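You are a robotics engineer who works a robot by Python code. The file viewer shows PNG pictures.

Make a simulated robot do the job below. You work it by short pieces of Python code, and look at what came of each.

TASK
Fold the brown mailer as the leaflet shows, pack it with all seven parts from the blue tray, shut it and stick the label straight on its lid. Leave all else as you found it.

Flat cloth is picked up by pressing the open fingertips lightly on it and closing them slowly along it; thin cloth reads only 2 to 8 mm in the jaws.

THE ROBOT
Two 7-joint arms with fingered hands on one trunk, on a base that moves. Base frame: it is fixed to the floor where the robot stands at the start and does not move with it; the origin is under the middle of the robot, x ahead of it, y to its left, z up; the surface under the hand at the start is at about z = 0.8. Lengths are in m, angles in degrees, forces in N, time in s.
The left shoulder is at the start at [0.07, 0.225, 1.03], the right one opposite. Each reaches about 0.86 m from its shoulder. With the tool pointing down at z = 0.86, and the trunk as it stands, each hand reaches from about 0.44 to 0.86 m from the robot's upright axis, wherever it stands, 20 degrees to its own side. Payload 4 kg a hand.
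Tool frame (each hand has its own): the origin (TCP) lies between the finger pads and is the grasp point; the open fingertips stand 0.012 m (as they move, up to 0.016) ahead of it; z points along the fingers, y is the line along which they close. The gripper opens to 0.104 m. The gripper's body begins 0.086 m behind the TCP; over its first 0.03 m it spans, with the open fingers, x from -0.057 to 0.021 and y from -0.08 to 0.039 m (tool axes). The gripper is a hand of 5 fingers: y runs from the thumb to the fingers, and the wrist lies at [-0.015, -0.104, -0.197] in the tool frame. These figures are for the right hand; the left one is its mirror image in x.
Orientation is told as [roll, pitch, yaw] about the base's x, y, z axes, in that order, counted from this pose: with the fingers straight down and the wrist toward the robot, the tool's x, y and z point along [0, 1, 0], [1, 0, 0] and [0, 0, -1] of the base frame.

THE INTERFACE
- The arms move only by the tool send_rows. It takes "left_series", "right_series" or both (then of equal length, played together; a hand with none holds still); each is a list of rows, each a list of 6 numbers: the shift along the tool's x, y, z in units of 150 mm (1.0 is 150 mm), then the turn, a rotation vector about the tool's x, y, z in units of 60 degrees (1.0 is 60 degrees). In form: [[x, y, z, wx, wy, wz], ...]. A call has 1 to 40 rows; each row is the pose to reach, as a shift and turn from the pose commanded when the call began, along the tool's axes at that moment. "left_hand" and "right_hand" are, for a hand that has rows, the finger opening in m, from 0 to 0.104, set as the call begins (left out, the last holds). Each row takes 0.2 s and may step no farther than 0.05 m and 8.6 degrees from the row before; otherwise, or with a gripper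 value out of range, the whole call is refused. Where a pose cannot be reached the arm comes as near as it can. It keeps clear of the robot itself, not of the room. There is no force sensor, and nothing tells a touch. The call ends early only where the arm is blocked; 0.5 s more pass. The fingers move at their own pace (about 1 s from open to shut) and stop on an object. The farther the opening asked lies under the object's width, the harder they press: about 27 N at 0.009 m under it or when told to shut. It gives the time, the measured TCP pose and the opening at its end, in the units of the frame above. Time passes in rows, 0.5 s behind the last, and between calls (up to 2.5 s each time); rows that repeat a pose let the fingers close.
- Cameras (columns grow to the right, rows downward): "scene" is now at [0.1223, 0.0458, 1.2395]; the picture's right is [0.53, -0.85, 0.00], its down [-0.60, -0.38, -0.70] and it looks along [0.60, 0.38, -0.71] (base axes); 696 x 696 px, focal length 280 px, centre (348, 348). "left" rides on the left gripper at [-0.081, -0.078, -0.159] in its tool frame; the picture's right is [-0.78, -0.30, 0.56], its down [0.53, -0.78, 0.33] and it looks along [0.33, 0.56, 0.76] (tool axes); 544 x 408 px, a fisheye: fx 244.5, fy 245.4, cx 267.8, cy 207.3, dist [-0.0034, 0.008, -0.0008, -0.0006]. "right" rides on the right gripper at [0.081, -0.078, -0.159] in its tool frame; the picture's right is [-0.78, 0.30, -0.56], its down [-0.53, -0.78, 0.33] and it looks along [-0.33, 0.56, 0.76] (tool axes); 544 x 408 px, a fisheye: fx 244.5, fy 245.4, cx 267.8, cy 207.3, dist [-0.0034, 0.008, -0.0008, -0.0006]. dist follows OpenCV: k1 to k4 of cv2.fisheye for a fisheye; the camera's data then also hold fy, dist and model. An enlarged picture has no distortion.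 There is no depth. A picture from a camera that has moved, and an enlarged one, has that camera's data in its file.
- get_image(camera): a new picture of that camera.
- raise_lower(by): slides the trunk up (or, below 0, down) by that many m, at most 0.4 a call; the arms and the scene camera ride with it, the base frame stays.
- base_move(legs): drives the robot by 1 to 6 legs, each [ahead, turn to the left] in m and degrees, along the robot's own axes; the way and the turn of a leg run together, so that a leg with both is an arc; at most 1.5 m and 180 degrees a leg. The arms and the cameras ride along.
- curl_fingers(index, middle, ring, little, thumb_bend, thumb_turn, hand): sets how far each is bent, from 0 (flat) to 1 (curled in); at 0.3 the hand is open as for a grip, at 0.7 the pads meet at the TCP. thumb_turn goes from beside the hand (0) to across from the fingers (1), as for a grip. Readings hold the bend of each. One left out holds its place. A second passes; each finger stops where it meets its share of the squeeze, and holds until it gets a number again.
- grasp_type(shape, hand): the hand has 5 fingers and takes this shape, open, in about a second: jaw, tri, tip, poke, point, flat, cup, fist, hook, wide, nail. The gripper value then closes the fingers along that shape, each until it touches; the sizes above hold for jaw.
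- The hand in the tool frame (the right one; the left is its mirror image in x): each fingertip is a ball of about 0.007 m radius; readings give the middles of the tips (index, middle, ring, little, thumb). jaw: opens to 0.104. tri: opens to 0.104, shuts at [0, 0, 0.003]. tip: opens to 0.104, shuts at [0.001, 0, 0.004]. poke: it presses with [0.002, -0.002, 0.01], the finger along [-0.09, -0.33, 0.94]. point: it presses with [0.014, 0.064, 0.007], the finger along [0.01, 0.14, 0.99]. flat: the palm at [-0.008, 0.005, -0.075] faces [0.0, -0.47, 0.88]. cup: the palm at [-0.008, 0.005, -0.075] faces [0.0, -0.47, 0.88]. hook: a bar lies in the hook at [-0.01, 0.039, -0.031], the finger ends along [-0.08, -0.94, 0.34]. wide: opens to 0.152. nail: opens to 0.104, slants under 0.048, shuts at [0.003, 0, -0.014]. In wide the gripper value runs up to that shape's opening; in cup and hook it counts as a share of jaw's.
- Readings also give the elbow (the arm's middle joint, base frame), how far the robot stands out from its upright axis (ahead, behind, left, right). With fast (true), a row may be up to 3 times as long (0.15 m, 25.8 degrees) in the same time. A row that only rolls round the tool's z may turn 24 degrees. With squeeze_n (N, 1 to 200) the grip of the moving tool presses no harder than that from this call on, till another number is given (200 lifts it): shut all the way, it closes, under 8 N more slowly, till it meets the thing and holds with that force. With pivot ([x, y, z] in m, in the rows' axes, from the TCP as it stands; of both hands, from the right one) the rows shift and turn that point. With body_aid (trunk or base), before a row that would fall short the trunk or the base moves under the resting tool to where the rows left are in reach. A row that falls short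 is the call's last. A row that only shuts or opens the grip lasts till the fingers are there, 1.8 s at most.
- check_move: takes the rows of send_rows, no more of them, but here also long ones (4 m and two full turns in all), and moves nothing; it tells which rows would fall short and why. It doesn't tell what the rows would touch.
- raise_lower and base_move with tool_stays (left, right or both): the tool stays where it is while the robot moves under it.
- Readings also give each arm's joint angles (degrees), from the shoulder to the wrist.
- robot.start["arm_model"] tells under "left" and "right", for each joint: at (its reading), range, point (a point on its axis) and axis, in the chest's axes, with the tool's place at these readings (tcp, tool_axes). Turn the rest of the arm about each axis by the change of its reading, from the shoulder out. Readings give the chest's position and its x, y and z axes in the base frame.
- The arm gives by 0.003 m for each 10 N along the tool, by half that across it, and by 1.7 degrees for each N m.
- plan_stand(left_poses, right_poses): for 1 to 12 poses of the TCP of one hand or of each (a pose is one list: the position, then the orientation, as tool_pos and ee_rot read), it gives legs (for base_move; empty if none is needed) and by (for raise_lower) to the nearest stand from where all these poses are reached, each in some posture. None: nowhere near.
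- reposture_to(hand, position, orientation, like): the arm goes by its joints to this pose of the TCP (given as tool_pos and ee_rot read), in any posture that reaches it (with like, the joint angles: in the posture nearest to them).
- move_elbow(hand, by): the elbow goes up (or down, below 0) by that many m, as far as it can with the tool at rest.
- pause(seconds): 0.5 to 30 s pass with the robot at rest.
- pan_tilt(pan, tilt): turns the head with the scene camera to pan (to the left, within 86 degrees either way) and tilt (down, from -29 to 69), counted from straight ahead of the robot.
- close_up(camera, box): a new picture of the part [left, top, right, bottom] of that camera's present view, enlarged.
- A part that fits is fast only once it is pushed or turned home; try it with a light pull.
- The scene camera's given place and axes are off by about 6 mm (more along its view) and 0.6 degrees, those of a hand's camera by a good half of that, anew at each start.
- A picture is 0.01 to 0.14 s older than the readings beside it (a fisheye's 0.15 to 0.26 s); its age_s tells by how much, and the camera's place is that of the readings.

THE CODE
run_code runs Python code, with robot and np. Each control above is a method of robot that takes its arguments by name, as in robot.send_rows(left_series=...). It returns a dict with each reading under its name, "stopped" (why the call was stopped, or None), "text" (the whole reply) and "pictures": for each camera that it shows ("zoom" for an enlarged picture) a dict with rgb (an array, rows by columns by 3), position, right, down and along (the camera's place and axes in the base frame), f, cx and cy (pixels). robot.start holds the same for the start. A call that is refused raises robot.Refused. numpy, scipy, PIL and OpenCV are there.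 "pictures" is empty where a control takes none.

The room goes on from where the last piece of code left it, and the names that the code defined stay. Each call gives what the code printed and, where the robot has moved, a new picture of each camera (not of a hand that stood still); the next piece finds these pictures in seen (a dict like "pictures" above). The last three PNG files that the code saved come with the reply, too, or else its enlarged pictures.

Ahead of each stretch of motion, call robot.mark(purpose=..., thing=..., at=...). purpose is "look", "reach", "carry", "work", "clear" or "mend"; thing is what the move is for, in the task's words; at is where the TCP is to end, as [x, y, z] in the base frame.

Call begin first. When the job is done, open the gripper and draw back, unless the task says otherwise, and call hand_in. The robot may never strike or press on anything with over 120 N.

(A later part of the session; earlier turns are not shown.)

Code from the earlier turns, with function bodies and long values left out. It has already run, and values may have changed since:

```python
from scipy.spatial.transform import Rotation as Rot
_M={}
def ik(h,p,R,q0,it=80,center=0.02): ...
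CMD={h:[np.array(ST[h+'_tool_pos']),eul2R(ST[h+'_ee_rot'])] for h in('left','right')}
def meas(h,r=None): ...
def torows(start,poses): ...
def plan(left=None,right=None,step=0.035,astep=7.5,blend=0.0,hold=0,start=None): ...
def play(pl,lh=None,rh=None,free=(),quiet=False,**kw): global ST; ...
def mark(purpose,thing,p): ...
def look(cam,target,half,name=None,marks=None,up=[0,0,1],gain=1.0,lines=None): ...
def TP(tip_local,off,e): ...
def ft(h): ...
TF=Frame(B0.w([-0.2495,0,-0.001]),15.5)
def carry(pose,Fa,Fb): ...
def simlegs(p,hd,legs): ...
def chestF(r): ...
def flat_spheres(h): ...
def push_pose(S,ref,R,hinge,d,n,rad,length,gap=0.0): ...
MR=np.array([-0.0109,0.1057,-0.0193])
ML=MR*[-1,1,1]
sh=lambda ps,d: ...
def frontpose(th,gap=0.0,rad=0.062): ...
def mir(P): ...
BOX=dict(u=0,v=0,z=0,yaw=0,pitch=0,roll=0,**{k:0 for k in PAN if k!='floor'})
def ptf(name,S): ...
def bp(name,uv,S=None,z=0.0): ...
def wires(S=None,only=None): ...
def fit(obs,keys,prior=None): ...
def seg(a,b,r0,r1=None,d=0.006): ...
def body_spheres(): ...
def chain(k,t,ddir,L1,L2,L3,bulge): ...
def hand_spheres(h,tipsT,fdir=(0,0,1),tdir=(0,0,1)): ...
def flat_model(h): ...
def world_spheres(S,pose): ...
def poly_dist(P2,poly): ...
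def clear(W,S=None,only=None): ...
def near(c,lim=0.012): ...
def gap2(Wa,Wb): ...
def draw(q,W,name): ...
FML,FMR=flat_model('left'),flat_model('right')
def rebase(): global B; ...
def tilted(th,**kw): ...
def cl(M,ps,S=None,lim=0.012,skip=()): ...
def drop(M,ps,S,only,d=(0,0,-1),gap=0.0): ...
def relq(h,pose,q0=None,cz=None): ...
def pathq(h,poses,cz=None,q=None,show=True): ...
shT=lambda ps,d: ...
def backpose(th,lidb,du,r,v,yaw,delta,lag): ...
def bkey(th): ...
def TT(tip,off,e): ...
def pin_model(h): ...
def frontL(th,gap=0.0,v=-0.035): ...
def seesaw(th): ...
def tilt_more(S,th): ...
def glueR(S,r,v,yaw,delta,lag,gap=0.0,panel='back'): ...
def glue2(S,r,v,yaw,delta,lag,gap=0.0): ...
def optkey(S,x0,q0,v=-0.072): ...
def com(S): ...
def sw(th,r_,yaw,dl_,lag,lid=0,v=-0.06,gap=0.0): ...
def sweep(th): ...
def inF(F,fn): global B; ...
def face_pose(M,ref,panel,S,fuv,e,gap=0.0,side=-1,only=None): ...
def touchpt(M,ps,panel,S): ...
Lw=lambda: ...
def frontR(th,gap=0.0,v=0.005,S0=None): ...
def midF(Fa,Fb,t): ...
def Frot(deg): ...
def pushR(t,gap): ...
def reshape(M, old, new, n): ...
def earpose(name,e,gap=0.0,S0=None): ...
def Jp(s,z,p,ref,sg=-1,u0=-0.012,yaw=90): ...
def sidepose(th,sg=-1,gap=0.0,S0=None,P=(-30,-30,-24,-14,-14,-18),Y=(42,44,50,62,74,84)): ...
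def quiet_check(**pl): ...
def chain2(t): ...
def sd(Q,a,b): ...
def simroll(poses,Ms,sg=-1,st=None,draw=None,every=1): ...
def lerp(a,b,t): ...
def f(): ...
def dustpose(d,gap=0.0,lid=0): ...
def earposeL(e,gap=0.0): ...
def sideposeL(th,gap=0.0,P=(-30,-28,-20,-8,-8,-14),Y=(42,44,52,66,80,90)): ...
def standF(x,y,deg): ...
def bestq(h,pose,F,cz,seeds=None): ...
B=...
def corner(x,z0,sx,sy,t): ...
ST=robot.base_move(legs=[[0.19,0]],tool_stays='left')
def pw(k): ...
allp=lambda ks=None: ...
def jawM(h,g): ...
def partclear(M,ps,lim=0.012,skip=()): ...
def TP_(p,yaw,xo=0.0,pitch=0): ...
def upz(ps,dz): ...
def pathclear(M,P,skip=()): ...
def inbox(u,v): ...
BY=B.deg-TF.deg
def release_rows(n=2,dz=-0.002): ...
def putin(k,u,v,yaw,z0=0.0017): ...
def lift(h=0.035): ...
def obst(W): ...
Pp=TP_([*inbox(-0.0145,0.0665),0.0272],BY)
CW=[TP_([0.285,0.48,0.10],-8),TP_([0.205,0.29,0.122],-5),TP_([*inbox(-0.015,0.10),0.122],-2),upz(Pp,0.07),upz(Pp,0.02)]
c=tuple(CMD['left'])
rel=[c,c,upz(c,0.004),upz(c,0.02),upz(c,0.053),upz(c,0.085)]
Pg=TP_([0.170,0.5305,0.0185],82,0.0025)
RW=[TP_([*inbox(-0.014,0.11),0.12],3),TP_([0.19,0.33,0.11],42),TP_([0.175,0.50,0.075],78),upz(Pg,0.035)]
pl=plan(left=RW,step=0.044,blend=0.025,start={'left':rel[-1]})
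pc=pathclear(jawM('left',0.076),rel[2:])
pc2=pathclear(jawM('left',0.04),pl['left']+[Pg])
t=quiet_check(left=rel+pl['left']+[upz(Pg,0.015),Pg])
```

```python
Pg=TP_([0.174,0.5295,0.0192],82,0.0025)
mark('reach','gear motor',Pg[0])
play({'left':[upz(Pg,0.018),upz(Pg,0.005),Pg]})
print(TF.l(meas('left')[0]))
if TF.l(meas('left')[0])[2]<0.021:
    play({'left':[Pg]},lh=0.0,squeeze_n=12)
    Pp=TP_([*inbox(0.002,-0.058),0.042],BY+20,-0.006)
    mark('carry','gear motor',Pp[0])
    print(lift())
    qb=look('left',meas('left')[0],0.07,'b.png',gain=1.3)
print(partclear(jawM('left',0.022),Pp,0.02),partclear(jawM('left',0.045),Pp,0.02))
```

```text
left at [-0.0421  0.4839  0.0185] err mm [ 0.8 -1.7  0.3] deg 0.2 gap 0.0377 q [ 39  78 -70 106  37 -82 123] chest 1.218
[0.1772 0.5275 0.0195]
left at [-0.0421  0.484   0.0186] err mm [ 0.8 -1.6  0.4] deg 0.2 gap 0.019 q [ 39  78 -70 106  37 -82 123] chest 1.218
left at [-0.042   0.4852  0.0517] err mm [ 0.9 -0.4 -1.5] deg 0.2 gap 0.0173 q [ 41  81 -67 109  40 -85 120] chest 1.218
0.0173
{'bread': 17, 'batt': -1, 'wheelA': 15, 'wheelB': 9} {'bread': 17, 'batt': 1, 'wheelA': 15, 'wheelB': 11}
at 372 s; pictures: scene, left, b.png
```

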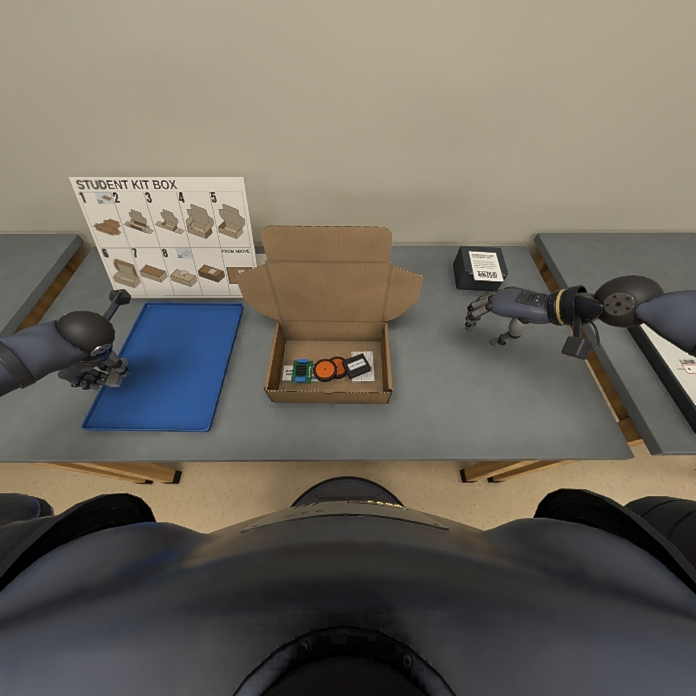

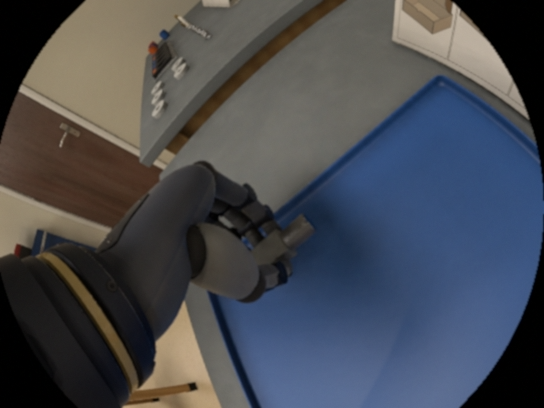

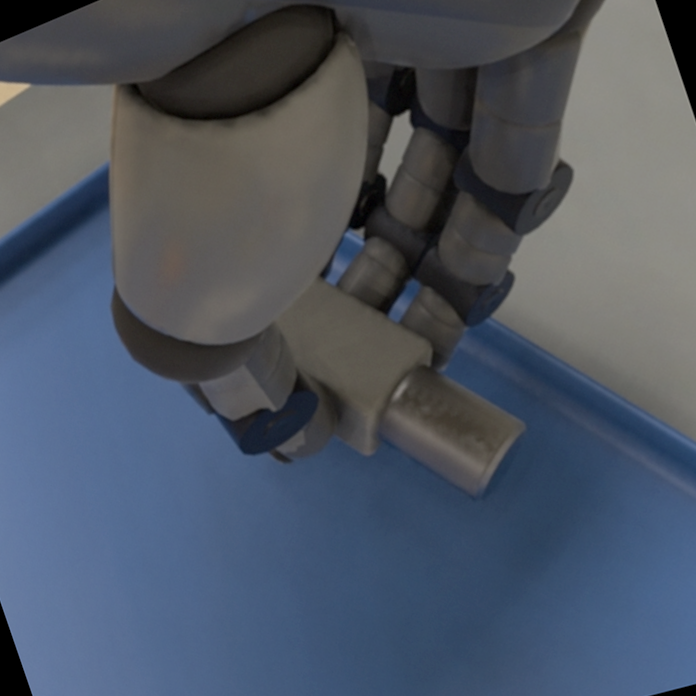

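```python
Pp=TP_([*inbox(-0.001,-0.058),0.0435],BY+10,-0.005)
CW=[TP_([0.18,0.48,0.10],74),TP_([0.19,0.27,0.122],38),TP_([*inbox(-0.006,0.03),0.122],12),upz(Pp,0.06),upz(Pp,0.018)]
pl=plan(left=CW,step=0.044,blend=0.025);pl['left']+=[upz(Pp,0.005),Pp]
t=quiet_check(**pl);print(len(pl['left']),t)
pc=pathclear(jawM('left',0.022),pl['left'],skip=('motor','batt'));print(pc)
if 'every row' in t and all(v>=3 for k,v in pc.items()):
    mark('carry','gear motor',Pp[0]);play(pl)
    look('scene',B.w([0,0,0.03]),0.17,'a.png',gain=1.3)
    look('left',meas('left')[0],0.07,'b.png',gain=1.3)
```

```text
18 every row is in reach
{}
left at [ 0.0019 -0.054   0.0436] err mm [ 3.8 -0.9  1.1] deg 0.2 gap 0.0177 q [  53   15  -87  110   17 -100   96] chest 1.218
at 377 s; pictures: scene, left, a.png, b.png
```

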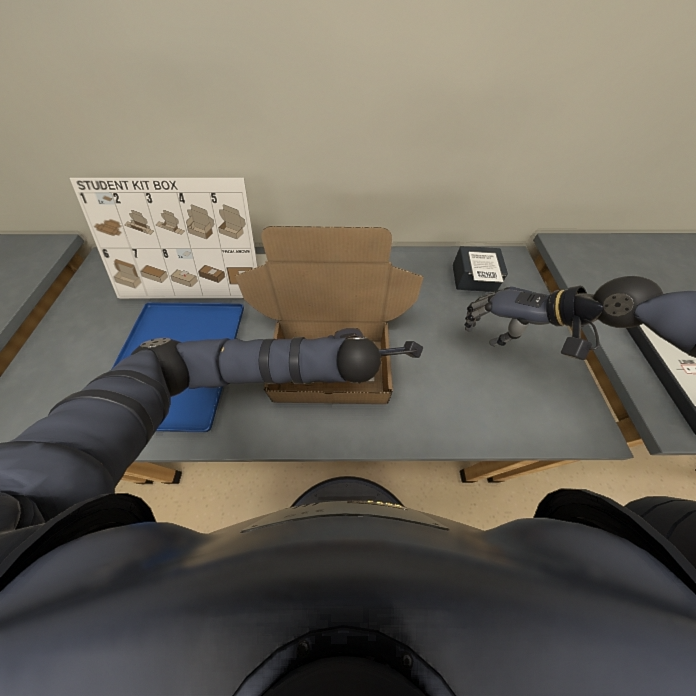

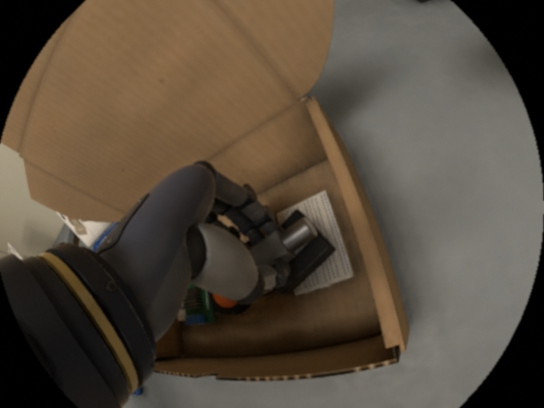

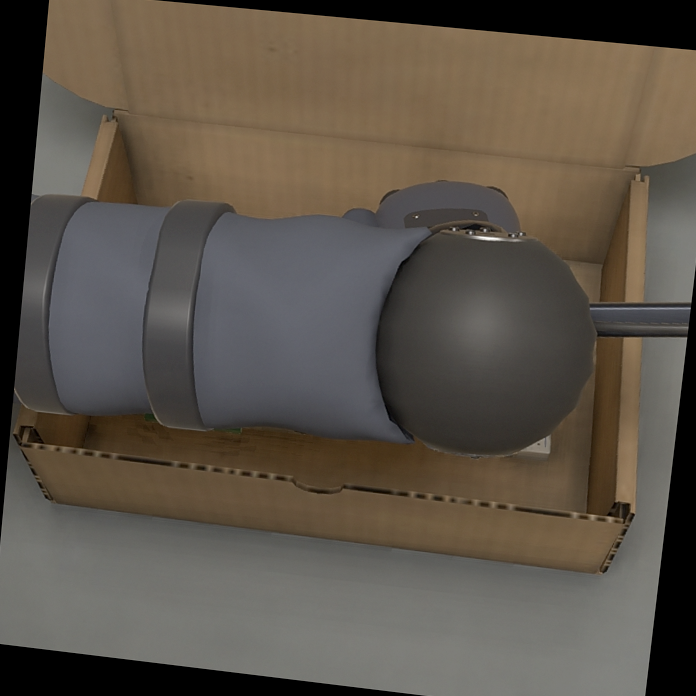

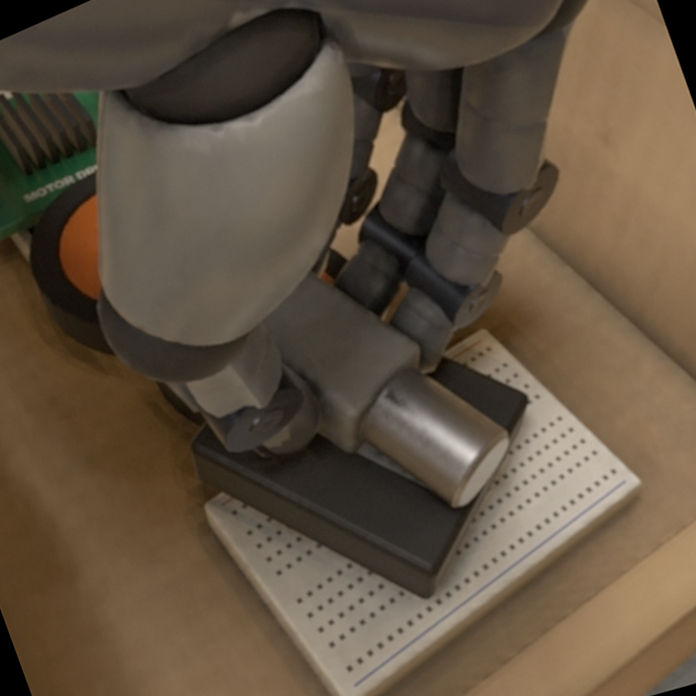

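```python
np.set_printoptions(precision=4,suppress=True,linewidth=160)
print(_M['left'][5],_M['right'][5]);print(len(FML));print(FML)
print(ST['text'])
```

```text
[[ -66.  170.]
 [ -23.  147.]
 [-147.  147.]
 [   2.  144.]
 [-164.  164.]
 [-115.  115.]
 [-172.  172.]] [[ -66.  170.]
 [ -23.  147.]
 [-147.  147.]
 [   2.  144.]
 [-164.  164.]
 [-115.  115.]
 [-172.  172.]]
130
[[-0.0125  0.0995 -0.0233  0.0072]
 [-0.0123  0.096  -0.0252  0.0072]
 [-0.0121  0.0925 -0.0271  0.0072]
 [-0.0118  0.089  -0.029   0.0072]
 [-0.0116  0.0854 -0.0309  0.009 ]
 [-0.0113  0.0819 -0.0328  0.009 ]
 [-0.0111  0.0784 -0.0346  0.009 ]
 [-0.0109  0.0749 -0.0365  0.009 ]
 [-0.0106  0.0714 -0.0384  0.009 ]
 [-0.0104  0.0679 -0.0403  0.009 ]
 [-0.0101  0.0643 -0.0422  0.009 ]
 [-0.0099  0.0608 -0.0441  0.009 ]
 [-0.0097  0.0573 -0.046   0.009 ]
 [-0.0094  0.0538 -0.0479  0.009 ]
 [-0.0092  0.0503 -0.0497  0.009 ]
 [-0.0089  0.0467 -0.0516  0.009 ]
 [-0.0087  0.0432 -0.0535  0.009 ]
 [-0.0085  0.0397 -0.0554  0.009 ]
 [-0.0082  0.0362 -0.0573  0.009 ]
 [ 0.0109  0.1092 -0.0174  0.0072]
 [ 0.0109  0.1057 -0.0193  0.0072]
 [ 0.0109  0.1022 -0.0212  0.0072]
 [ 0.0109  0.0986 -0.0231  0.0072]
 [ 0.0109  0.0951 -0.0249  0.009 ]
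 [ 0.0109  0.0916 -0.0268  0.009 ]
 [ 0.0109  0.0881 -0.0287  0.009 ]
 [ 0.0109  0.0845 -0.0306  0.009 ]
 [ 0.0109  0.081  -0.0325  0.009 ]
 [ 0.0109  0.0775 -0.0344  0.009 ]
 [ 0.0109  0.0739 -0.0362  0.009 ]
 [ 0.0109  0.0704 -0.0381  0.009 ]
 [ 0.011   0.0669 -0.04    0.009 ]
 [ 0.011   0.0633 -0.0419  0.009 ]
 [ 0.011   0.0598 -0.0438  0.009 ]
 [ 0.011   0.0563 -0.0456  0.009 ]
 [ 0.011   0.0528 -0.0475  0.009 ]
 [ 0.011   0.0492 -0.0494  0.009 ]
 [ 0.011   0.0457 -0.0513  0.009 ]
 [ 0.011   0.0422 -0.0532  0.009 ]
 [ 0.011   0.0386 -0.0551  0.009 ]
 [ 0.011   0.0351 -0.0569  0.009 ]
 [ 0.0337  0.1026 -0.022   0.0072]
 [ 0.0334  0.0991 -0.0239  0.0072]
 [ 0.0331  0.0956 -0.0258  0.0072]
 [ 0.0328  0.0921 -0.0276  0.0072]
 [ 0.0325  0.0885 -0.0295  0.009 ]
 [ 0.0322  0.085  -0.0314  0.009 ]
 [ 0.032   0.0815 -0.0333  0.009 ]
 [ 0.0317  0.078  -0.0351  0.009 ]
 [ 0.0314  0.0744 -0.037   0.009 ]
 [ 0.0311  0.0709 -0.0389  0.009 ]
 [ 0.0308  0.0674 -0.0407  0.009 ]
 [ 0.0305  0.0639 -0.0426  0.009 ]
 [ 0.0302  0.0603 -0.0445  0.009 ]
 [ 0.0299  0.0568 -0.0464  0.009 ]
 [ 0.0297  0.0533 -0.0482  0.009 ]
 [ 0.0294  0.0498 -0.0501  0.009 ]
 [ 0.0291  0.0462 -0.052   0.009 ]
 [ 0.0288  0.0427 -0.0538  0.009 ]
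 [ 0.0285  0.0392 -0.0557  0.009 ]
 [ 0.0282  0.0357 -0.0576  0.009 ]
 [ 0.0557  0.0783 -0.0343  0.0072]
 [ 0.055   0.0748 -0.0362  0.0072]
 [ 0.0543  0.0713 -0.0381  0.0072]
 [ 0.0536  0.0679 -0.04    0.0072]
 [ 0.0529  0.0644 -0.0419  0.009 ]
 [ 0.0522  0.061  -0.0438  0.009 ]
 [ 0.0515  0.0575 -0.0457  0.009 ]
 [ 0.0508  0.0541 -0.0476  0.009 ]
 [ 0.0501  0.0506 -0.0495  0.009 ]
 [ 0.0493  0.0472 -0.0514  0.009 ]
 [ 0.0486  0.0437 -0.0533  0.009 ]
 [ 0.0479  0.0403 -0.0552  0.009 ]
 [ 0.0472  0.0368 -0.057   0.009 ]
 [ 0.0465  0.0334 -0.0589  0.009 ]
 [ 0.0458  0.0299 -0.0608  0.009 ]
 [ 0.0451  0.0265 -0.0627  0.009 ]
 [-0.041   0.0601 -0.0448  0.008 ]
 [-0.04    0.0559 -0.0473  0.008 ]
 [-0.039   0.0516 -0.0498  0.008 ]
 [-0.0379  0.0474 -0.0523  0.008 ]
 [-0.0369  0.0432 -0.0548  0.008 ]
 [-0.0358  0.039  -0.0572  0.008 ]
 [-0.0348  0.0348 -0.0597  0.008 ]
 [-0.0337  0.0306 -0.0622  0.008 ]
 [-0.0327  0.0264 -0.0647  0.008 ]
 [-0.0317  0.0222 -0.0672  0.014 ]
 [-0.0306  0.0179 -0.0697  0.014 ]
 [-0.0296  0.0137 -0.0721  0.014 ]
 [-0.0285  0.0095 -0.0746  0.014 ]
 [-0.0275  0.0053 -0.0771  0.014 ]
 [-0.0265  0.0011 -0.0796  0.014 ]
 [-0.0254 -0.0031 -0.0821  0.014 ]
 [-0.0244 -0.0073 -0.0846  0.014 ]
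 [-0.0233 -0.0115 -0.0871  0.014 ]
 [-0.0223 -0.0157 -0.0895  0.014 ]
 [ 0.015  -0.104  -0.197   0.05  ]
 [ 0.015  -0.0799 -0.1651  0.042 ]
 [ 0.015  -0.0709 -0.1531  0.0407]
 [ 0.015  -0.0619 -0.1411  0.0393]
 [ 0.015  -0.0528 -0.1291  0.038 ]
 [ 0.0046 -0.035  -0.112   0.023 ]
 [ 0.0035 -0.0255 -0.1047  0.0222]
 [ 0.0024 -0.016  -0.0973  0.0213]
 [ 0.0013 -0.0065 -0.09    0.0205]
 [ 0.0002  0.003  -0.0827  0.0197]
 [-0.0009  0.0125 -0.0753  0.0188]
 [-0.002   0.022  -0.068   0.018 ]
 [ 0.016  -0.035  -0.112   0.023 ]
 [ 0.0162 -0.0255 -0.1047  0.0222]
 [ 0.0163 -0.016  -0.0973  0.0213]
 [ 0.0165 -0.0065 -0.09    0.0205]
 [ 0.0167  0.003  -0.0827  0.0197]
 [ 0.0168  0.0125 -0.0753  0.0188]
 [ 0.017   0.022  -0.068   0.018 ]
 [ 0.0274 -0.035  -0.112   0.023 ]
 [ 0.0288 -0.0255 -0.1047  0.0222]
 [ 0.0303 -0.016  -0.0973  0.0213]
 [ 0.0317 -0.0065 -0.09    0.0205]
 [ 0.0331  0.003  -0.0827  0.0197]
 [ 0.0346  0.0125 -0.0753  0.0188]
 [ 0.036   0.022  -0.068   0.018 ]
 [-0.0863 -0.087  -0.1712  0.028 ]
 [-0.0863 -0.087  -0.1712  0.012 ]
 [-0.0694 -0.0858 -0.1701  0.012 ]
 [-0.0525 -0.0846 -0.1691  0.012 ]
 [-0.0356 -0.0834 -0.1681  0.012 ]
 [-0.0188 -0.0823 -0.1671  0.012 ]
 [-0.0019 -0.0811 -0.1661  0.012 ]
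 [ 0.015  -0.0799 -0.1651  0.012 ]]
time_s: 376.6
left_tool_pos: [0.4728, 0.2963, 0.8431]
left_ee_rot: [-0.1, -0.1, 24.1]
left_finger_gap: 0.0177
left_shape: jaw
left_bend: [0.64, 0.65, 0.66, 0.68, 0.62, 1.0]
left_fingertips: [[-0.006, 0.0152, 0.0045], [0.0117, 0.015, 0.0042], [0.0279, 0.0131, 0.0001], [0.0422, 0.0124, -0.0119], [0.0005, -0.0169, 0.0035]]
left_joint angles: [52.9, 15.0, -87.2, 109.8, 16.9, -100.5, 95.9]
left_elbow: [0.2836, 0.5663, 1.0243]
right_tool_pos: [0.5554, 0.0392, 0.9385]
right_ee_rot: [0.1, -8.1, 65.3]
right_finger_gap: 0.0385
right_shape: jaw
right_bend: [0.54, 0.54, 0.55, 0.55, 0.55, 1.0]
right_fingertips: [[0.0059, 0.0266, 0.0043], [-0.0107, 0.0268, 0.0042], [-0.0283, 0.0274, -0.0002], [-0.0426, 0.0295, -0.0119], [0.0001, -0.0279, 0.0026]]
right_joint angles: [102.2, 83.1, -122.4, 117.2, 103.9, -29.2, -30.1]
right_elbow: [0.3128, -0.2988, 1.2192]
left joints allow a turn about the tool's z of: [260.0, -70.0]
trunk travel left (down, up): [-0.714, 0.226]
robot x, y, heading: [0.0455, 0.2006, 15.7]
stands out: [0.517, 0.27, 0.345, 0.62]
chest position: [0.0449, 0.1981, 1.2183]
chest axes: [[0.9642, 0.2653, 0.0005], [-0.2653, 0.9642, 0.0001], [-0.0005, -0.0002, 1.0]]
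head pan, tilt: [0.0, 58.1]
at 377 s; pictures: none, as the robot has not moved
```

```python
ft=np.array([0,0.883,0.469]);nt=np.array([0,-0.469,0.883]);ft/=np.linalg.norm(ft);nt/=np.linalg.norm(nt)
MT=np.c_[np.cross(ft,nt),ft,nt]
def Rfn(f,n):
    f=np.array(f,float);f/=np.linalg.norm(f);n=np.array(n,float);n-=f*(f@n);n/=np.linalg.norm(n)
    return B.R@np.c_[np.cross(f,n),f,n]@MT.T
SG={'left':1,'right':-1};FM={'left':FML,'right':FMR};MM={'left':np.array(ML),'right':np.array(MR)}
cd=lambda a:np.cos(np.radians(a));sd=lambda a:np.sin(np.radians(a))
def dustR(h,psi,beta):
    s=SG[h];return Rfn([cd(psi)*cd(beta),-s*cd(psi)*sd(beta),-sd(psi)],[-sd(beta),-s*cd(beta),0])
def dustpose(h,S,psi,beta,s_=0.292,back=0.024,gap=0.0):
    s=SG[h];k='duL' if s>0 else 'duR';R=dustR(h,psi,beta)
    e=B.l(bp(k,(s_,s*0.191),S,-0.0008)[0]);n=B.R.T@R@nt
    ps=TP(e-n*0.05,MM[h]-ft*back,R)
    return drop(FM[h],ps,S,[k],d=n,gap=gap)
def st(**k): S=dict(BOX);S.update(k);return S
def qall(h,ps,dx=0,cz=1.218,seeds=None):
    F=standF(-0.232+dx,0.009,0);out=[]
    for q0 in seeds or ([30,25,-40,100,20,-60,40],[40,30,-60,80,90,-60,-70],[20,10,-20,90,-30,-70,130],[60,70,-100,110,100,-30,-30],[50,60,-90,120,-80,40,120],[40,40,-80,120,10,-80,80]):
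        q,er,mg,P=ik(h,F.l(ps[0])-[0,0,cz],F.R.T@ps[1],q0)
        if er<1e-3: out.append((round(mg),q.round().astype(int).tolist(),B.l(F.w(P[3]+[0,0,cz])).round(2).tolist()))
    return sorted(out,reverse=True)
for dx in (0,-0.06):
  for nm,S,psi,beta in (('start',st(),40,30),('start',st(),60,30),('f50',st(duL=50,duR=50),45,0),('f95',st(duL=95,duR=95),50,0),('f95',st(duL=95,duR=95),70,0),('low',st(duL=95,duR=95,lid=52,back=88),60,0),('low',st(duL=95,duR=95,lid=52,back=88),80,0)):
    for h in ('left','right'):
        ps=dustpose(h,S,psi,beta);o=qall(h,ps,dx)
        print(dx,nm,psi,beta,h,o[:1],cl(FM[h],ps,S,0.02) if dx==0 else '')
```

```text
0 start 40 30 left [(31, [53, 75, -59, 113, 114, -43, 66], [-0.3, 0.5, 0.37])] {'duL': 0}
0 start 40 30 right [(24, [63, 70, -71, 120, 95, -36, 90], [-0.24, -0.57, 0.37])] {'duR': 0}
0 start 60 30 left [(40, [71, 65, -66, 104, 108, -67, 86], [-0.23, 0.48, 0.37])] {'duL': 0}
0 start 60 30 right [(34, [74, 59, -71, 110, 100, -62, 101], [-0.18, -0.54, 0.37])] {'duR': 0}
0 f50 45 0 left [(5, [49, 73, -54, 139, 53, -52, 148], [-0.29, 0.49, 0.35])] {'duL': 0}
0 f50 45 0 right [(2, [24, 31, -24, 142, 35, -91, 134], [-0.23, -0.43, 0.16])] {'duR': 0}
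0 f95 50 0 left [(3, [38, 52, -37, 141, 52, -77, 147], [-0.24, 0.44, 0.26])] {'duL': 0}
0 f95 50 0 right [(4, [31, 22, -33, 140, 32, -102, 142], [-0.18, -0.38, 0.16])] {'duR': 0}
0 f95 70 0 left [(18, [87, 58, -82, 126, 85, -65, 153], [-0.19, 0.46, 0.41])] {'duL': 0}
0 f95 70 0 right [(11, [58, 36, -49, 126, 66, -92, 161], [-0.11, -0.44, 0.28])] {'duR': 0}
0 low 60 0 left [] {'front': 5, 'lid': 0, 'tuck': -1, 'feL': -5, 'duL': 0, 'outL': -3, 'spL': -7, 'inL': -7}
0 low 60 0 right [] {'front': 5, 'lid': 0, 'tuck': -1, 'feR': -5, 'duR': 0, 'outR': -3, 'spR': -7, 'inR': -7}
0 low 80 0 left [(9, [61, 63, -75, 135, 74, -65, 156], [-0.23, 0.47, 0.34])] {'front': 11, 'lid': -2, 'tuck': -2, 'feL': -4, 'duL': 0, 'outL': -3, 'spL': -8, 'inL': -6}
0 low 80 0 right [(9, [70, 48, -85, 135, -115, 67, -3], [-0.13, -0.5, 0.34])] {'front': 11, 'lid': -2, 'tuck': -2, 'feR': -4, 'duR': 0, 'outR': -3, 'spR': -8, 'inR': -6}
-0.06 start 40 30 left [(44, [53, 64, -53, 100, 110, -52, 65], [-0.31, 0.47, 0.33])] 
-0.06 start 40 30 right [(37, [63, 62, -67, 107, 99, -42, 83], [-0.26, -0.55, 0.35])] 
-0.06 start 60 30 left [(43, [72, 56, -65, 90, 106, -72, 81], [-0.25, 0.45, 0.36])] 
-0.06 start 60 30 right [(48, [74, 51, -69, 96, 100, -66, 94], [-0.2, -0.51, 0.36])] 
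-0.06 f50 45 0 left [(17, [53, 65, -55, 127, 58, -53, 140], [-0.31, 0.47, 0.33])] 
-0.06 f50 45 0 right [(14, [32, 33, -28, 130, 39, -84, 133], [-0.25, -0.44, 0.19])] 
-0.06 f95 50 0 left [(15, [49, 51, -46, 129, 55, -71, 144], [-0.27, 0.43, 0.29])] 
-0.06 f95 50 0 right [(15, [37, 23, -33, 129, 36, -94, 139], [-0.22, -0.38, 0.18])] 
-0.06 f95 70 0 left [(29, [68, 49, -59, 113, 80, -77, 143], [-0.22, 0.42, 0.34])] 
-0.06 f95 70 0 right [(19, [63, 34, -52, 113, 68, -88, 153], [-0.16, -0.44, 0.3])] 
-0.06 low 60 0 left [(7, [19, 48, -33, 137, 47, -75, 140], [-0.35, 0.42, 0.21])] 
-0.06 low 60 0 right [(8, [12, 18, -29, 136, 26, -96, 132], [-0.34, -0.36, 0.11])] 
-0.06 low 80 0 left [(21, [69, 58, -80, 123, 80, -63, 150], [-0.26, 0.45, 0.35])] 
-0.06 low 80 0 right [(21, [73, 46, -85, 123, -108, 64, -13], [-0.18, -0.49, 0.35])]
at 377 s; pictures: none, as the robot has not moved
```

```python
IX={'left':np.array([-0.0123,0.096,-0.0252]),'right':np.array([0.0123,0.096,-0.0252])}
def tuckR(h,gam,psi,kap):
    s=SG[h];n=np.array([cd(gam),0,-sd(gam)]);t=np.array([-sd(gam),0,-cd(gam)]);f=cd(psi)*np.array([0,-s,0])+sd(psi)*t
    return Rfn(cd(kap)*f+sd(kap)*n,cd(kap)*n-sd(kap)*f)
def tuckpose(h,S,gam,psi,kap,d=0.047,v=0.0,gap=0.0):
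    R=tuckR(h,gam,psi,kap);return (bp('tuck',(0.334+d,v),S,-0.0016-0.0072-gap)[0]-R@IX[h],R)
def stopR(h,psi,kap):
    s=SG[h];n=np.array([-1,0,0.]);f=np.array([0,-s*cd(psi),-sd(psi)])
    return Rfn(cd(kap)*f+sd(kap)*n,cd(kap)*n-sd(kap)*f)
def tS(al,ph): return st(duL=90,duR=90,back=86,lid=94-al,tuck=ph)
for dx in (0,-0.06):
  for h in('left','right'):
    for al,ph,gam,psi in ((45,0,105,-15),(40,30,80,0),(35,60,50,15),(30,96,10,30),(20,92,5,40)):
        S=tS(al,ph);ps=tuckpose(h,S,gam,psi,20,v=0.0)
        print(dx,h,al,ph,gam,psi,qall(h,ps,dx)[:2],cl(FM[h],ps,S,0.015) if dx==0 else '')
    for psi,kap in ((30,8),(45,8),(60,8)):
        S=tS(40,0);ps=TP([0.0985,SG[h]*0.06,0.04],MM[h],stopR(h,psi,kap))
        print(dx,h,'stop',psi,qall(h,ps,dx)[:1],cl(FM[h],ps,S,0.015) if dx==0 else '')
```

```text
0 left 45 0 105 -15 [(19, [63, 63, -66, 125, 105, -61, -17], [-0.23, 0.47, 0.35]), (19, [61, 63, -63, 125, 104, -62, -16], [-0.23, 0.47, 0.34])] {'tuck': -1}
0 left 40 30 80 0 [(13, [78, 68, -92, 131, -82, 41, 137], [-0.24, 0.48, 0.39]), (13, [63, 67, -75, 131, -85, 47, 138], [-0.25, 0.48, 0.36])] {'lid': 14, 'tuck': -1}
0 left 35 60 50 15 [(7, [60, 68, -79, 137, 68, -38, -53], [-0.26, 0.48, 0.35]), (7, [55, 68, -74, 137, 68, -39, -54], [-0.26, 0.48, 0.34])] {'lid': 10, 'tuck': -2}
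0 left 30 96 10 30 [] {'lid': 10, 'tuck': -3}
0 left 20 92 5 40 [] {'front': 8, 'lid': 12, 'tuck': -4}
0 left stop 30 [(12, [70, 21, -107, 29, -25, 103, 158], [-0.08, 0.29, 0.31])] {'back': 1, 'lid': 2, 'beL': 9, 'duL': 8, 'outL': 10, 'inL': 14, 'table': 10}
0 left stop 45 [(13, [64, 26, -72, 46, 118, -102, 3], [-0.1, 0.32, 0.29])] {'back': 0, 'lid': 2, 'beL': 8, 'duL': 9, 'outL': 10, 'inL': 13}
0 left stop 60 [(16, [71, 25, -82, 54, 115, -99, 17], [-0.09, 0.31, 0.32])] {'back': 0, 'lid': 2, 'beL': 8, 'duL': 9, 'outL': 12, 'spL': 14, 'inL': 14}
0 right 45 0 105 -15 [(16, [67, 52, -71, 128, 92, -58, 2], [-0.15, -0.51, 0.34]), (16, [65, 52, -69, 128, 92, -59, 2], [-0.15, -0.51, 0.33])] {'tuck': -1}
0 right 40 30 80 0 [(11, [67, 55, -80, 133, 76, -46, -17], [-0.16, -0.52, 0.34]), (11, [63, 54, -76, 133, 76, -49, -18], [-0.17, -0.52, 0.33])] {'lid': 14, 'tuck': -1}
0 right 35 60 50 15 [(6, [60, 53, -81, 138, 48, -48, -29], [-0.17, -0.51, 0.31]), (6, [57, 52, -77, 138, 48, -50, -31], [-0.17, -0.51, 0.3])] {'lid': 10, 'tuck': -2}
0 right 30 96 10 30 [] {'lid': 10, 'tuck': -3}
0 right 20 92 5 40 [(0, [39, 39, -85, 144, -7, -72, -56], [-0.19, -0.46, 0.21]), (0, [36, 39, -82, 144, -7, -72, -58], [-0.2, -0.46, 0.2])] {'front': 8, 'lid': 12, 'tuck': -4}
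0 right stop 30 [(14, [55, 21, -59, 43, 118, -101, -3], [-0.1, -0.36, 0.25])] {'back': 1, 'lid': 2, 'beR': 9, 'duR': 8, 'outR': 10, 'inR': 14, 'table': 10}
0 right stop 45 [(19, [61, 23, -68, 53, 115, -96, 13], [-0.08, -0.37, 0.28])] {'back': 0, 'lid': 2, 'beR': 8, 'duR': 9, 'outR': 10, 'inR': 13}
0 right stop 60 [(20, [69, 21, -78, 57, 113, -95, 27], [-0.06, -0.36, 0.31])] {'back': 0, 'lid': 2, 'beR': 8, 'duR': 9, 'outR': 12, 'spR': 14, 'inR': 14}
-0.06 left 45 0 105 -15 [(31, [63, 56, -63, 113, 106, -66, -22], [-0.26, 0.45, 0.34]), (31, [62, 55, -62, 113, 106, -67, -22], [-0.26, 0.45, 0.33])] 
-0.06 left 40 30 80 0 [(26, [84, 62, -96, 118, -72, 41, 128], [-0.27, 0.46, 0.4]), (26, [69, 61, -79, 118, -78, 48, 131], [-0.28, 0.46, 0.36])] 
-0.06 left 35 60 50 15 [(18, [64, 63, -79, 126, 79, -38, -63], [-0.29, 0.47, 0.35]), (18, [59, 62, -73, 126, 78, -41, -64], [-0.29, 0.47, 0.33])] 
-0.06 left 30 96 10 30 [(7, [54, 63, -83, 137, 12, -35, -49], [-0.3, 0.47, 0.32]), (7, [49, 63, -78, 137, 15, -36, -52], [-0.31, 0.47, 0.31])] 
-0.06 left 20 92 5 40 [(5, [49, 58, -83, 139, 6, -47, -57], [-0.29, 0.45, 0.29]), (5, [46, 58, -79, 139, 8, -47, -59], [-0.3, 0.45, 0.29])] 
-0.06 left stop 30 [] 
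-0.06 left stop 45 [] 
-0.06 left stop 60 [] 
-0.06 right 45 0 105 -15 [(29, [67, 47, -68, 115, 97, -61, -7], [-0.19, -0.49, 0.33]), (29, [65, 46, -66, 115, 96, -63, -7], [-0.19, -0.49, 0.32])] 
-0.06 right 40 30 80 0 [(23, [65, 50, -74, 121, 84, -50, -28], [-0.21, -0.5, 0.33]), (23, [63, 50, -72, 121, 84, -51, -28], [-0.21, -0.5, 0.32])] 
-0.06 right 35 60 50 15 [(17, [65, 50, -81, 127, 58, -44, -39], [-0.21, -0.51, 0.32]), (17, [61, 50, -76, 127, 59, -46, -41], [-0.21, -0.5, 0.31])] 
-0.06 right 30 96 10 30 [(8, [53, 46, -84, 136, 6, -53, -43], [-0.22, -0.49, 0.27]), (8, [49, 46, -80, 136, 7, -54, -47], [-0.23, -0.49, 0.26])] 
-0.06 right 20 92 5 40 [(8, [49, 40, -85, 136, 2, -64, -53], [-0.21, -0.46, 0.25]), (8, [46, 40, -82, 136, 2, -64, -56], [-0.22, -0.46, 0.24])] 
-0.06 right stop 30 [] 
-0.06 right stop 45 [] 
-0.06 right stop 60 [(9, [73, 1, -65, 15, 97, -106, 7], [-0.1, -0.25, 0.33])]
at 377 s; pictures: none, as the robot has not moved
```

```python
IT={'left':np.array([-0.0125,0.0995,-0.0233]),'right':np.array([0.0125,0.0995,-0.0233])}
def dustpose(h,S,psi,beta,s_=0.296,back=0.022,gap=0.0):
    s=SG[h];k='duL' if s>0 else 'duR';R=dustR(h,psi,beta)
    e=B.l(bp(k,(s_,s*0.191),S,-0.0008)[0]);n=B.R.T@R@nt
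    return drop(FM[h],TP(e-n*0.04,IT[h]-ft*back,R),S,[k],d=n,gap=gap)
def inflap(h,ps,S):
    R,t=ptf('duL' if h=='left' else 'duR',S);return (B.l(ps[0]+ps[1]@IT[h])-t)@R
def lowpose(h,S,m,psi,beta):
    R,t=ptf('duL' if h=='left' else 'duR',S);return TP(R@m+t,IT[h],dustR(h,psi,beta))
def dustpath(h,PH=96,psi0=45,psi1=52,psi2=68,b0=32,b1=15,b2=26,TL=49):
    P=[];SS=[]
    for ph in list(np.linspace(0,PH,13)):
        S=st(duL=ph,duR=ph,lid=-2);P.append(dustpose(h,S,np.interp(ph,[0,PH],[psi0,psi1]),np.interp(ph,[0,45],[b0,b1])));SS.append(S)
    m=inflap(h,P[-1],S)
    for a in np.linspace(0,1,9)[1:]:
        S=st(duL=PH,duR=PH,lid=-2+a*(TL+2),back=BOX['back']+min(1,2*a)*2.5);P.append(lowpose(h,S,m,psi1+a*(psi2-psi1),b1+a*(b2-b1)));SS.append(S)
    return P,SS,m
for h in('left','right'):
    P,SS,m=dustpath(h);print(h,m)
    q=qall(h,P[0])[0][1]
    o=pathq(h,P,q=q,show=False)
    for p,S,x in zip(P,SS,o): print(round(S['duL']),round(S['lid']),x[0].round().astype(int),'er %.3f mg %d'%(x[1],x[2]),inflap(h,p,S).round(3),touchpt(FM[h],p,'duL' if h=='left' else 'duR',S)[0],cl(FM[h],p,S,0.012))
```

```text
left [ 0.281   0.1712 -0.0089]
0 -2 [ 53  74 -58 110 113 -50  67] er 0.000 mg 34 [ 0.283  0.191 -0.021] 5 {'duL': 0}
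8 -2 [ 52  76 -57 114 110 -47  73] er 0.000 mg 30 [ 0.283  0.189 -0.021] 5 {'duL': 0}
16 -2 [ 51  77 -57 118 105 -45  80] er 0.000 mg 25 [ 0.283  0.187 -0.02 ] 5 {'duL': 0}
24 -2 [ 51  79 -57 122 100 -43  88] er 0.000 mg 21 [ 0.282  0.186 -0.02 ] 5 {'duL': 0}
32 -2 [ 51  80 -58 126  94 -42  98] er 0.000 mg 18 [ 0.282  0.184 -0.019] 5 {'duL': 0}
40 -2 [ 51  80 -58 130  87 -42 107] er 0.000 mg 14 [ 0.282  0.183 -0.018] 5 {'duL': 0}
48 -2 [ 51  79 -57 132  81 -43 115] er 0.000 mg 11 [ 0.282  0.181 -0.017] 5 {'duL': 0}
56 -2 [ 51  78 -57 134  80 -44 118] er 0.000 mg 10 [ 0.282  0.179 -0.016] 5 {'duL': 0}
64 -2 [ 51  77 -56 135  78 -46 121] er 0.000 mg 9 [ 0.282  0.177 -0.014] 5 {'duL': 0}
72 -2 [ 51  75 -56 136  76 -48 123] er 0.000 mg 8 [ 0.281  0.175 -0.012] 5 {'duL': 0}
80 -2 [ 51  73 -55 137  75 -51 126] er 0.000 mg 7 [ 0.281  0.174 -0.01 ] 4 {'duL': 0}
88 -2 [ 51  71 -54 137  73 -53 128] er 0.000 mg 7 [ 0.281  0.173 -0.009] 0 {'duL': 0}
96 -2 [ 51  69 -53 137  73 -55 129] er 0.000 mg 7 [ 0.281  0.171 -0.009] 0 {'duL': 0}
96 4 [ 50  70 -53 138  75 -56 128] er 0.000 mg 6 [ 0.281  0.171 -0.009] 0 {'duL': 0}
96 11 [ 49  71 -52 139  78 -57 127] er 0.000 mg 5 [ 0.281  0.171 -0.009] 0 {'duL': 0}
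96 17 [ 48  72 -53 139  80 -57 125] er 0.000 mg 4 [ 0.281  0.171 -0.009] 0 {'duL': 0}
96 24 [ 47  73 -53 140  81 -58 124] er 0.000 mg 4 [ 0.281  0.171 -0.009] 0 {'duL': 0}
96 30 [ 47  73 -53 140  82 -59 122] er 0.000 mg 4 [ 0.281  0.171 -0.009] 77 {'duL': -1}
96 36 [ 46  72 -54 139  83 -60 120] er 0.000 mg 4 [ 0.281  0.171 -0.009] 77 {'lid': 9, 'tuck': 10, 'duL': -6}
96 43 [ 46  72 -55 138  84 -61 119] er 0.000 mg 5 [ 0.281  0.171 -0.009] 77 {'lid': 2, 'tuck': 2, 'duL': -8}
96 49 [ 45  71 -56 137  84 -62 117] er 0.000 mg 6 [ 0.281  0.171 -0.009] 77 {'lid': -5, 'tuck': 0, 'duL': -9}
right [ 0.281  -0.1712 -0.0089]
0 -2 [ 61  69 -68 118  98 -43  88] er 0.000 mg 25 [ 0.283 -0.191 -0.021] 5 {'duR': 0}
8 -2 [ 61  70 -68 122  92 -42  97] er 0.000 mg 21 [ 0.283 -0.189 -0.021] 5 {'duR': 0}
16 -2 [ 61  71 -68 126  85 -42 106] er 0.000 mg 17 [ 0.283 -0.187 -0.02 ] 5 {'duR': 0}
24 -2 [ 60  71 -67 130  78 -43 116] er 0.000 mg 14 [ 0.282 -0.186 -0.02 ] 5 {'duR': 0}
32 -2 [ 59  70 -66 133  71 -45 125] er 0.000 mg 11 [ 0.282 -0.184 -0.019] 5 {'duR': 0}
40 -2 [ 57  68 -64 136  64 -49 134] er 0.000 mg 8 [ 0.282 -0.183 -0.018] 5 {'duR': 0}
48 -2 [ 55  66 -61 138  61 -53 139] er 0.000 mg 6 [ 0.282 -0.181 -0.017] 5 {'duR': 0}
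56 -2 [ 52  64 -58 139  60 -56 140] er 0.000 mg 5 [ 0.282 -0.179 -0.016] 5 {'duR': 0}
64 -2 [ 50  61 -55 139  59 -60 141] er 0.000 mg 4 [ 0.282 -0.177 -0.014] 5 {'duR': 0}
72 -2 [ 48  58 -53 140  58 -64 142] er 0.000 mg 4 [ 0.281 -0.175 -0.012] 5 {'duR': 0}
80 -2 [ 47  54 -50 140  57 -68 143] er 0.000 mg 4 [ 0.281 -0.174 -0.01 ] 4 {'duR': 0}
88 -2 [ 45  51 -48 139  56 -72 143] er 0.000 mg 4 [ 0.281 -0.173 -0.009] 0 {'duR': 0}
96 -2 [ 44  47 -47 139  56 -75 142] er 0.000 mg 5 [ 0.281 -0.171 -0.009] 0 {'duR': 0}
96 4 [ 42  47 -45 140  58 -77 141] er 0.000 mg 3 [ 0.281 -0.171 -0.009] 0 {'duR': 0}
96 11 [ 41  47 -44 141  60 -78 141] er 0.000 mg 2 [ 0.281 -0.171 -0.009] 0 {'duR': 0}
96 17 [ 40  47 -43 142  62 -79 140] er 0.000 mg 2 [ 0.281 -0.171 -0.009] 0 {'duR': 0}
96 24 [ 38  48 -43 142  63 -80 139] er 0.000 mg 1 [ 0.281 -0.171 -0.009] 0 {'duR': 0}
96 30 [ 38  48 -44 142  64 -80 138] er 0.000 mg 1 [ 0.281 -0.171 -0.009] 77 {'duR': -1}
96 36 [ 37  48 -45 142  66 -80 137] er 0.000 mg 2 [ 0.281 -0.171 -0.009] 77 {'lid': 9, 'tuck': 10, 'duR': -6}
96 43 [ 37  49 -46 141  67 -80 136] er 0.000 mg 3 [ 0.281 -0.171 -0.009] 77 {'lid': 2, 'tuck': 2, 'duR': -8}
96 49 [ 37  49 -47 140  68 -79 134] er 0.000 mg 4 [ 0.281 -0.171 -0.009] 77 {'lid': -5, 'tuck': 0, 'duR': -9}
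at 377 s; pictures: none, as the robot has not moved
```

```python
def dustR(h,psi,beta,kap=0):
    s=SG[h];f=np.array([cd(psi)*cd(beta),-s*cd(psi)*sd(beta),-sd(psi)]);n=np.array([-sd(beta),-s*cd(beta),0])
    Q=Rot.from_rotvec([-s*np.radians(kap),0,0]).as_matrix();return Rfn(Q@f,Q@n)
def dustpose(h,S,psi,beta,kap=0,s_=0.298,back=0.02,gap=0.0):
    s=SG[h];k='duL' if s>0 else 'duR';R=dustR(h,psi,beta,kap)
    e=B.l(bp(k,(s_,s*0.191),S,-0.0008)[0]);n=B.R.T@R@nt
    return drop(FM[h],TP(e-n*0.04,IT[h]-ft*back,R),S,[k],d=n,gap=gap)
def lowpose(h,S,m,psi,beta,kap):
    R,t=ptf('duL' if h=='left' else 'duR',S);return TP(R@m+t,IT[h],dustR(h,psi,beta,kap))
def dustpath(h,PH=96,psi0=45,psi1=52,psi2=62,b0=32,b1=12,b2=12,k1=8,k2=20,TL=49):
    P=[];SS=[]
    for ph in list(np.linspace(0,PH,13)):
        S=st(duL=ph,duR=ph,lid=-2);P.append(dustpose(h,S,np.interp(ph,[0,PH],[psi0,psi1]),np.interp(ph,[0,48],[b0,b1]),np.interp(ph,[20,PH],[0,k1])));SS.append(S)
    m=inflap(h,P[-1],S)
    for a in np.linspace(0,1,9)[1:]:
        S=st(duL=PH,duR=PH,lid=-2+a*(TL+2),back=BOX['back']+min(1,2*a)*2.5);P.append(lowpose(h,S,m,psi1+a*(psi2-psi1),b1+a*(b2-b1),k1+a*(k2-k1)));SS.append(S)
    return P,SS,m
DP={h:dustpath(h) for h in('left','right')}
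print(DP['left'][2]);print([(round(S['lid']),cl(FML,p,S,0.012)) for p,S in zip(*DP['left'][:2])][12:])
def margin(h,poses,F,cz,q0):
    q=np.array(q0,float);mg=99
    for i,ps in enumerate(poses):
        q,er,m,P=ik(h,F.l(ps[0])-[0,0,cz],F.R.T@ps[1],q,it=30,center=0.02)
        mg=min(mg,m if er<1e-3 else -er*1000)
    return round(mg)
TK=((45,0,105,-10),(40,30,80,0),(35,60,50,12),(30,96,10,28),(20,92,5,36))
TPs={h:[tuckpose(h,tS(al,ph),gam,psi,13,v=-SG[h]*0.0) for al,ph,gam,psi in TK] for h in SG}
SPs={h:[TP([0.0985,SG[h]*0.07,0.04],MM[h],stopR(h,50,7))] for h in SG}
for cz in (1.218,1.28):
  for dx,hd in ((0,0),(-0.03,0),(0,-10),(-0.03,-10),(-0.05,-15),(-0.03,10)):
    F=standF(-0.232+dx,0.009,hd)
    print(cz,dx,hd,'dust',[margin(h,DP[h][0][::4],F,cz,[55,72,-62,112,105,-46,75]) for h in SG],'push',[margin(h,TPs[h],F,cz,[65,55,-68,125,98,-60,-8]) for h in SG],'stop',[margin(h,SPs[h],F,cz,[64,26,-72,50,116,-100,8]) for h in SG])
```

```text
[ 0.2828  0.1725 -0.0095]
[(-2, {'duL': 0}), (4, {'duL': 0}), (11, {'duL': 0}), (17, {'duL': 0}), (24, {'duL': 0}), (30, {'duL': 0}), (36, {'duL': 1}), (43, {'duL': 1}), (49, {'duL': 1, 'spL': 10, 'inL': 10})]
1.218 0 0 dust [2, -15] push [1, 2] stop [15, 21]
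1.218 -0.03 0 dust [8, 3] push [5, 7] stop [10, 17]
1.218 0 -10 dust [-17, 5] push [-29, 9] stop [19, 15]
1.218 -0.03 -10 dust [2, 11] push [-3, 14] stop [15, -13]
1.218 -0.05 -15 dust [3, 19] push [0, 21] stop [15, -51]
1.218 -0.03 10 dust [15, -22] push [12, 0] stop [-25, 21]
1.28 0 0 dust [7, 3] push [9, 10] stop [15, 22]
1.28 -0.03 0 dust [12, 8] push [13, 15] stop [-4, 17]
1.28 0 -10 dust [2, 10] push [5, 16] stop [20, 12]
1.28 -0.03 -10 dust [7, 15] push [8, 21] stop [16, -31]
1.28 -0.05 -15 dust [8, 23] push [9, 28] stop [16, -70]
1.28 -0.03 10 dust [19, 1] push [20, 9] stop [-45, 23]
at 377 s; pictures: none, as the robot has not moved
```

```python
for cz in (1.30,1.33,1.36):
  for dx,hd in ((0,0),(-0.03,0)):
    F=standF(-0.232+dx,0.009,hd)
    print(cz,dx,hd,'dust',[margin(h,DP[h][0][::4],F,cz,[55,72,-62,112,105,-46,75]) for h in SG],'push',[margin(h,TPs[h],F,cz,[65,55,-68,125,98,-60,-8]) for h in SG],'stop',[margin(h,SPs[h],F,cz,[64,26,-72,50,116,-100,8]) for h in SG])
for h in SG:
    print(h);pathq(h,DP[h][0][::4],cz=1.33,q=[55,72,-62,112,105,-46,75])
print('push');pathq('left',TPs['left'],cz=1.33,q=[65,55,-68,125,98,-60,-8]);pathq('right',SPs['right']*2,cz=1.33,q=[64,26,-72,50,116,-100,8])
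```

```text
1.3 0 0 dust [9, 5] push [12, 13] stop [15, 22]
1.3 -0.03 0 dust [14, 10] push [16, 17] stop [-15, 16]
1.33 0 0 dust [13, 9] push [17, 18] stop [15, 22]
1.33 -0.03 0 dust [17, 13] push [21, 22] stop [-28, -14]
1.36 0 0 dust [17, 13] push [23, 23] stop [-15, 13]
1.36 -0.03 0 dust [21, 17] push [26, 27] stop [-42, -28]
left
[ 42  69 -62 103 113 -41  54] er 0.000 mg 41 elbow [-0.28  0.48  0.44]
[ 43  75 -69 119  86 -27  93] er 0.000 mg 24 elbow [-0.31  0.5   0.46]
[ 38  75 -67 128  60 -27 124] er 0.000 mg 16 elbow [-0.31  0.5   0.45]
[ 36  70 -63 129  58 -31 129] er 0.000 mg 14 elbow [-0.3   0.49  0.43]
[ 27  75 -64 131  63 -21 124] er 0.000 mg 12 elbow [-0.33  0.5   0.45]
[ 28  76 -74 125  91 -13  95] er 0.000 mg 18 elbow [-0.33  0.5   0.44]
right
[ 46  65 -68 111  93 -34  78] er 0.000 mg 32 elbow [-0.24 -0.56  0.43]
[ 40  66 -67 126  54 -34 125] er 0.000 mg 18 elbow [-0.25 -0.56  0.42]
[ 29  60 -57 132  39 -44 142] er 0.000 mg 11 elbow [-0.26 -0.54  0.38]
[ 25  52 -52 132  40 -49 140] er 0.000 mg 11 elbow [-0.25 -0.52  0.34]
[ 11  55 -46 135  41 -42 138] er 0.000 mg 8 elbow [-0.3  -0.53  0.34]
[  3  57 -47 130  49 -31 128] er 0.000 mg 13 elbow [-0.33 -0.54  0.34]
push
[ 44  60 -69 114 107 -48 -44] er 0.000 mg 30 elbow [-0.25  0.46  0.41]
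[ 36  62 -67 117  99 -37 -68] er 0.000 mg 27 elbow [-0.27  0.47  0.4 ]
[ 31  62 -69 120  81 -24 -86] er 0.000 mg 24 elbow [-0.28  0.47  0.39]
[ 11  58 -58 126  17 -19 -76] er 0.000 mg 17 elbow [-0.33  0.45  0.35]
[  6  54 -57 127   6 -26 -79] er 0.000 mg 17 elbow [-0.35  0.44  0.32]
[ 57  14 -73  33 110 -92   0] er 0.000 mg 22 elbow [-0.08 -0.32  0.36]
[ 57  14 -72  33 108 -93   1] er 0.000 mg 22 elbow [-0.08 -0.32  0.36]
at 377 s; pictures: none, as the robot has not moved
```

```python
c=tuple(CMD['left'])
mark('clear','gear motor',upz(c,0.10)[0])
play({'left':[c,upz(c,0.001),upz(c,0.006)]},lh=0.05,quiet=True,squeeze_n=200)
ST=robot.raise_lower(by=0.095)
for h in SG: CMD[h]=list(meas(h));print(h,B.l(CMD[h][0]),ST[h+'_joint angles'])
print(ST['chest position'])
look('left',B.w([0,-0.02,0.02]),0.13,'b.png',gain=1.3)
```

```text
left [ 0.0017 -0.0532  0.1406] [53.3, 15.0, -87.1, 110.3, 17.6, -101.0, 96.0]
right [ 0.0206 -0.3233  0.2319] [103.8, 83.0, -124.1, 117.2, 104.1, -29.0, -30.3]
[0.0447, 0.1975, 1.3136]
at 380 s; pictures: scene, right, left, b.png
```

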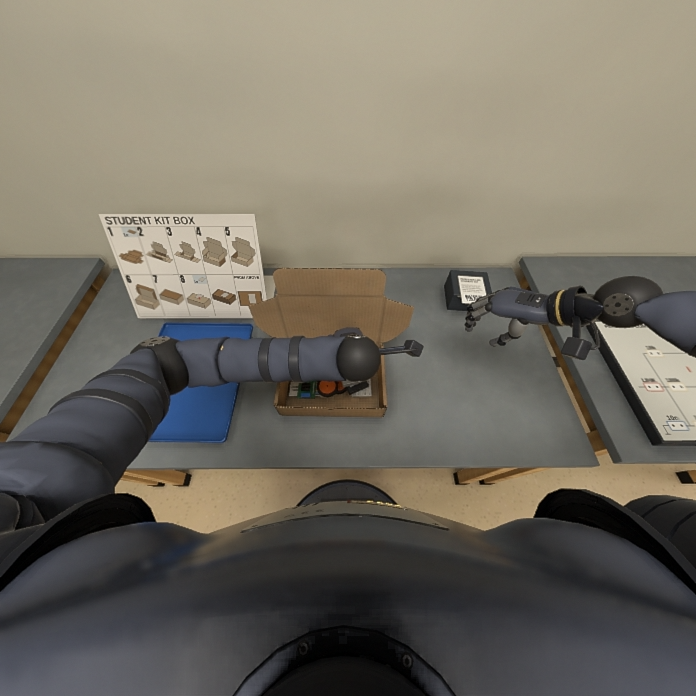

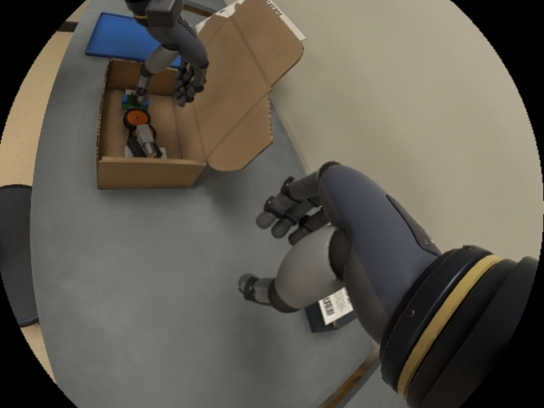

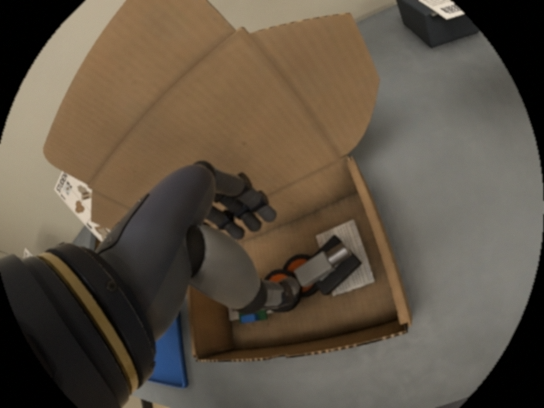

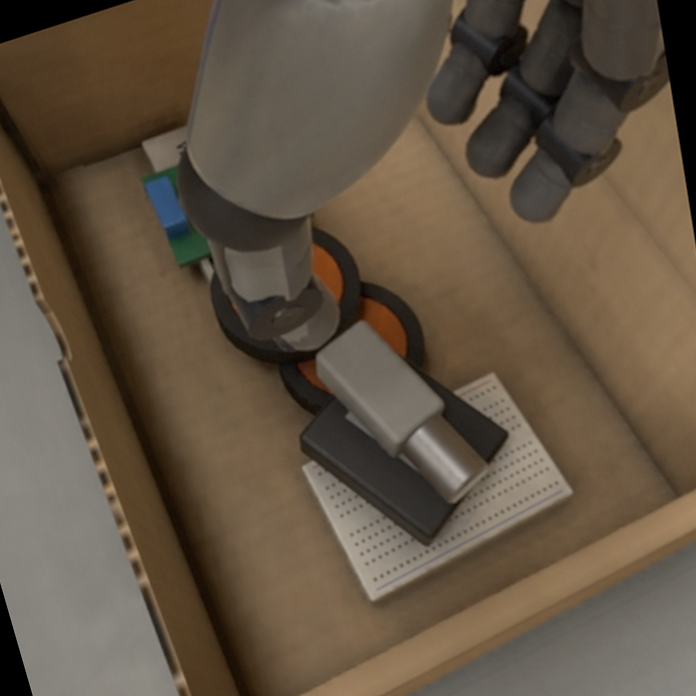

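```python
Lk=['lid','duL','duR','tuck','back','front','outL','outR']
qs=look('scene',B.w([0.08,0,0.19]),0.23,'a.png',gain=1.3,lines=wires(BOX,Lk))
ql=look('left',B.w([0.095,-0.02,0.19]),0.26,'b.png',gain=1.3,lines=wires(BOX,Lk))
qr=look('right',B.w([0.06,-0.05,0.16]),0.22,'c.png',gain=1.3,lines=wires(BOX,Lk))
```

```text
at 380 s; pictures: a.png, b.png, c.png
```

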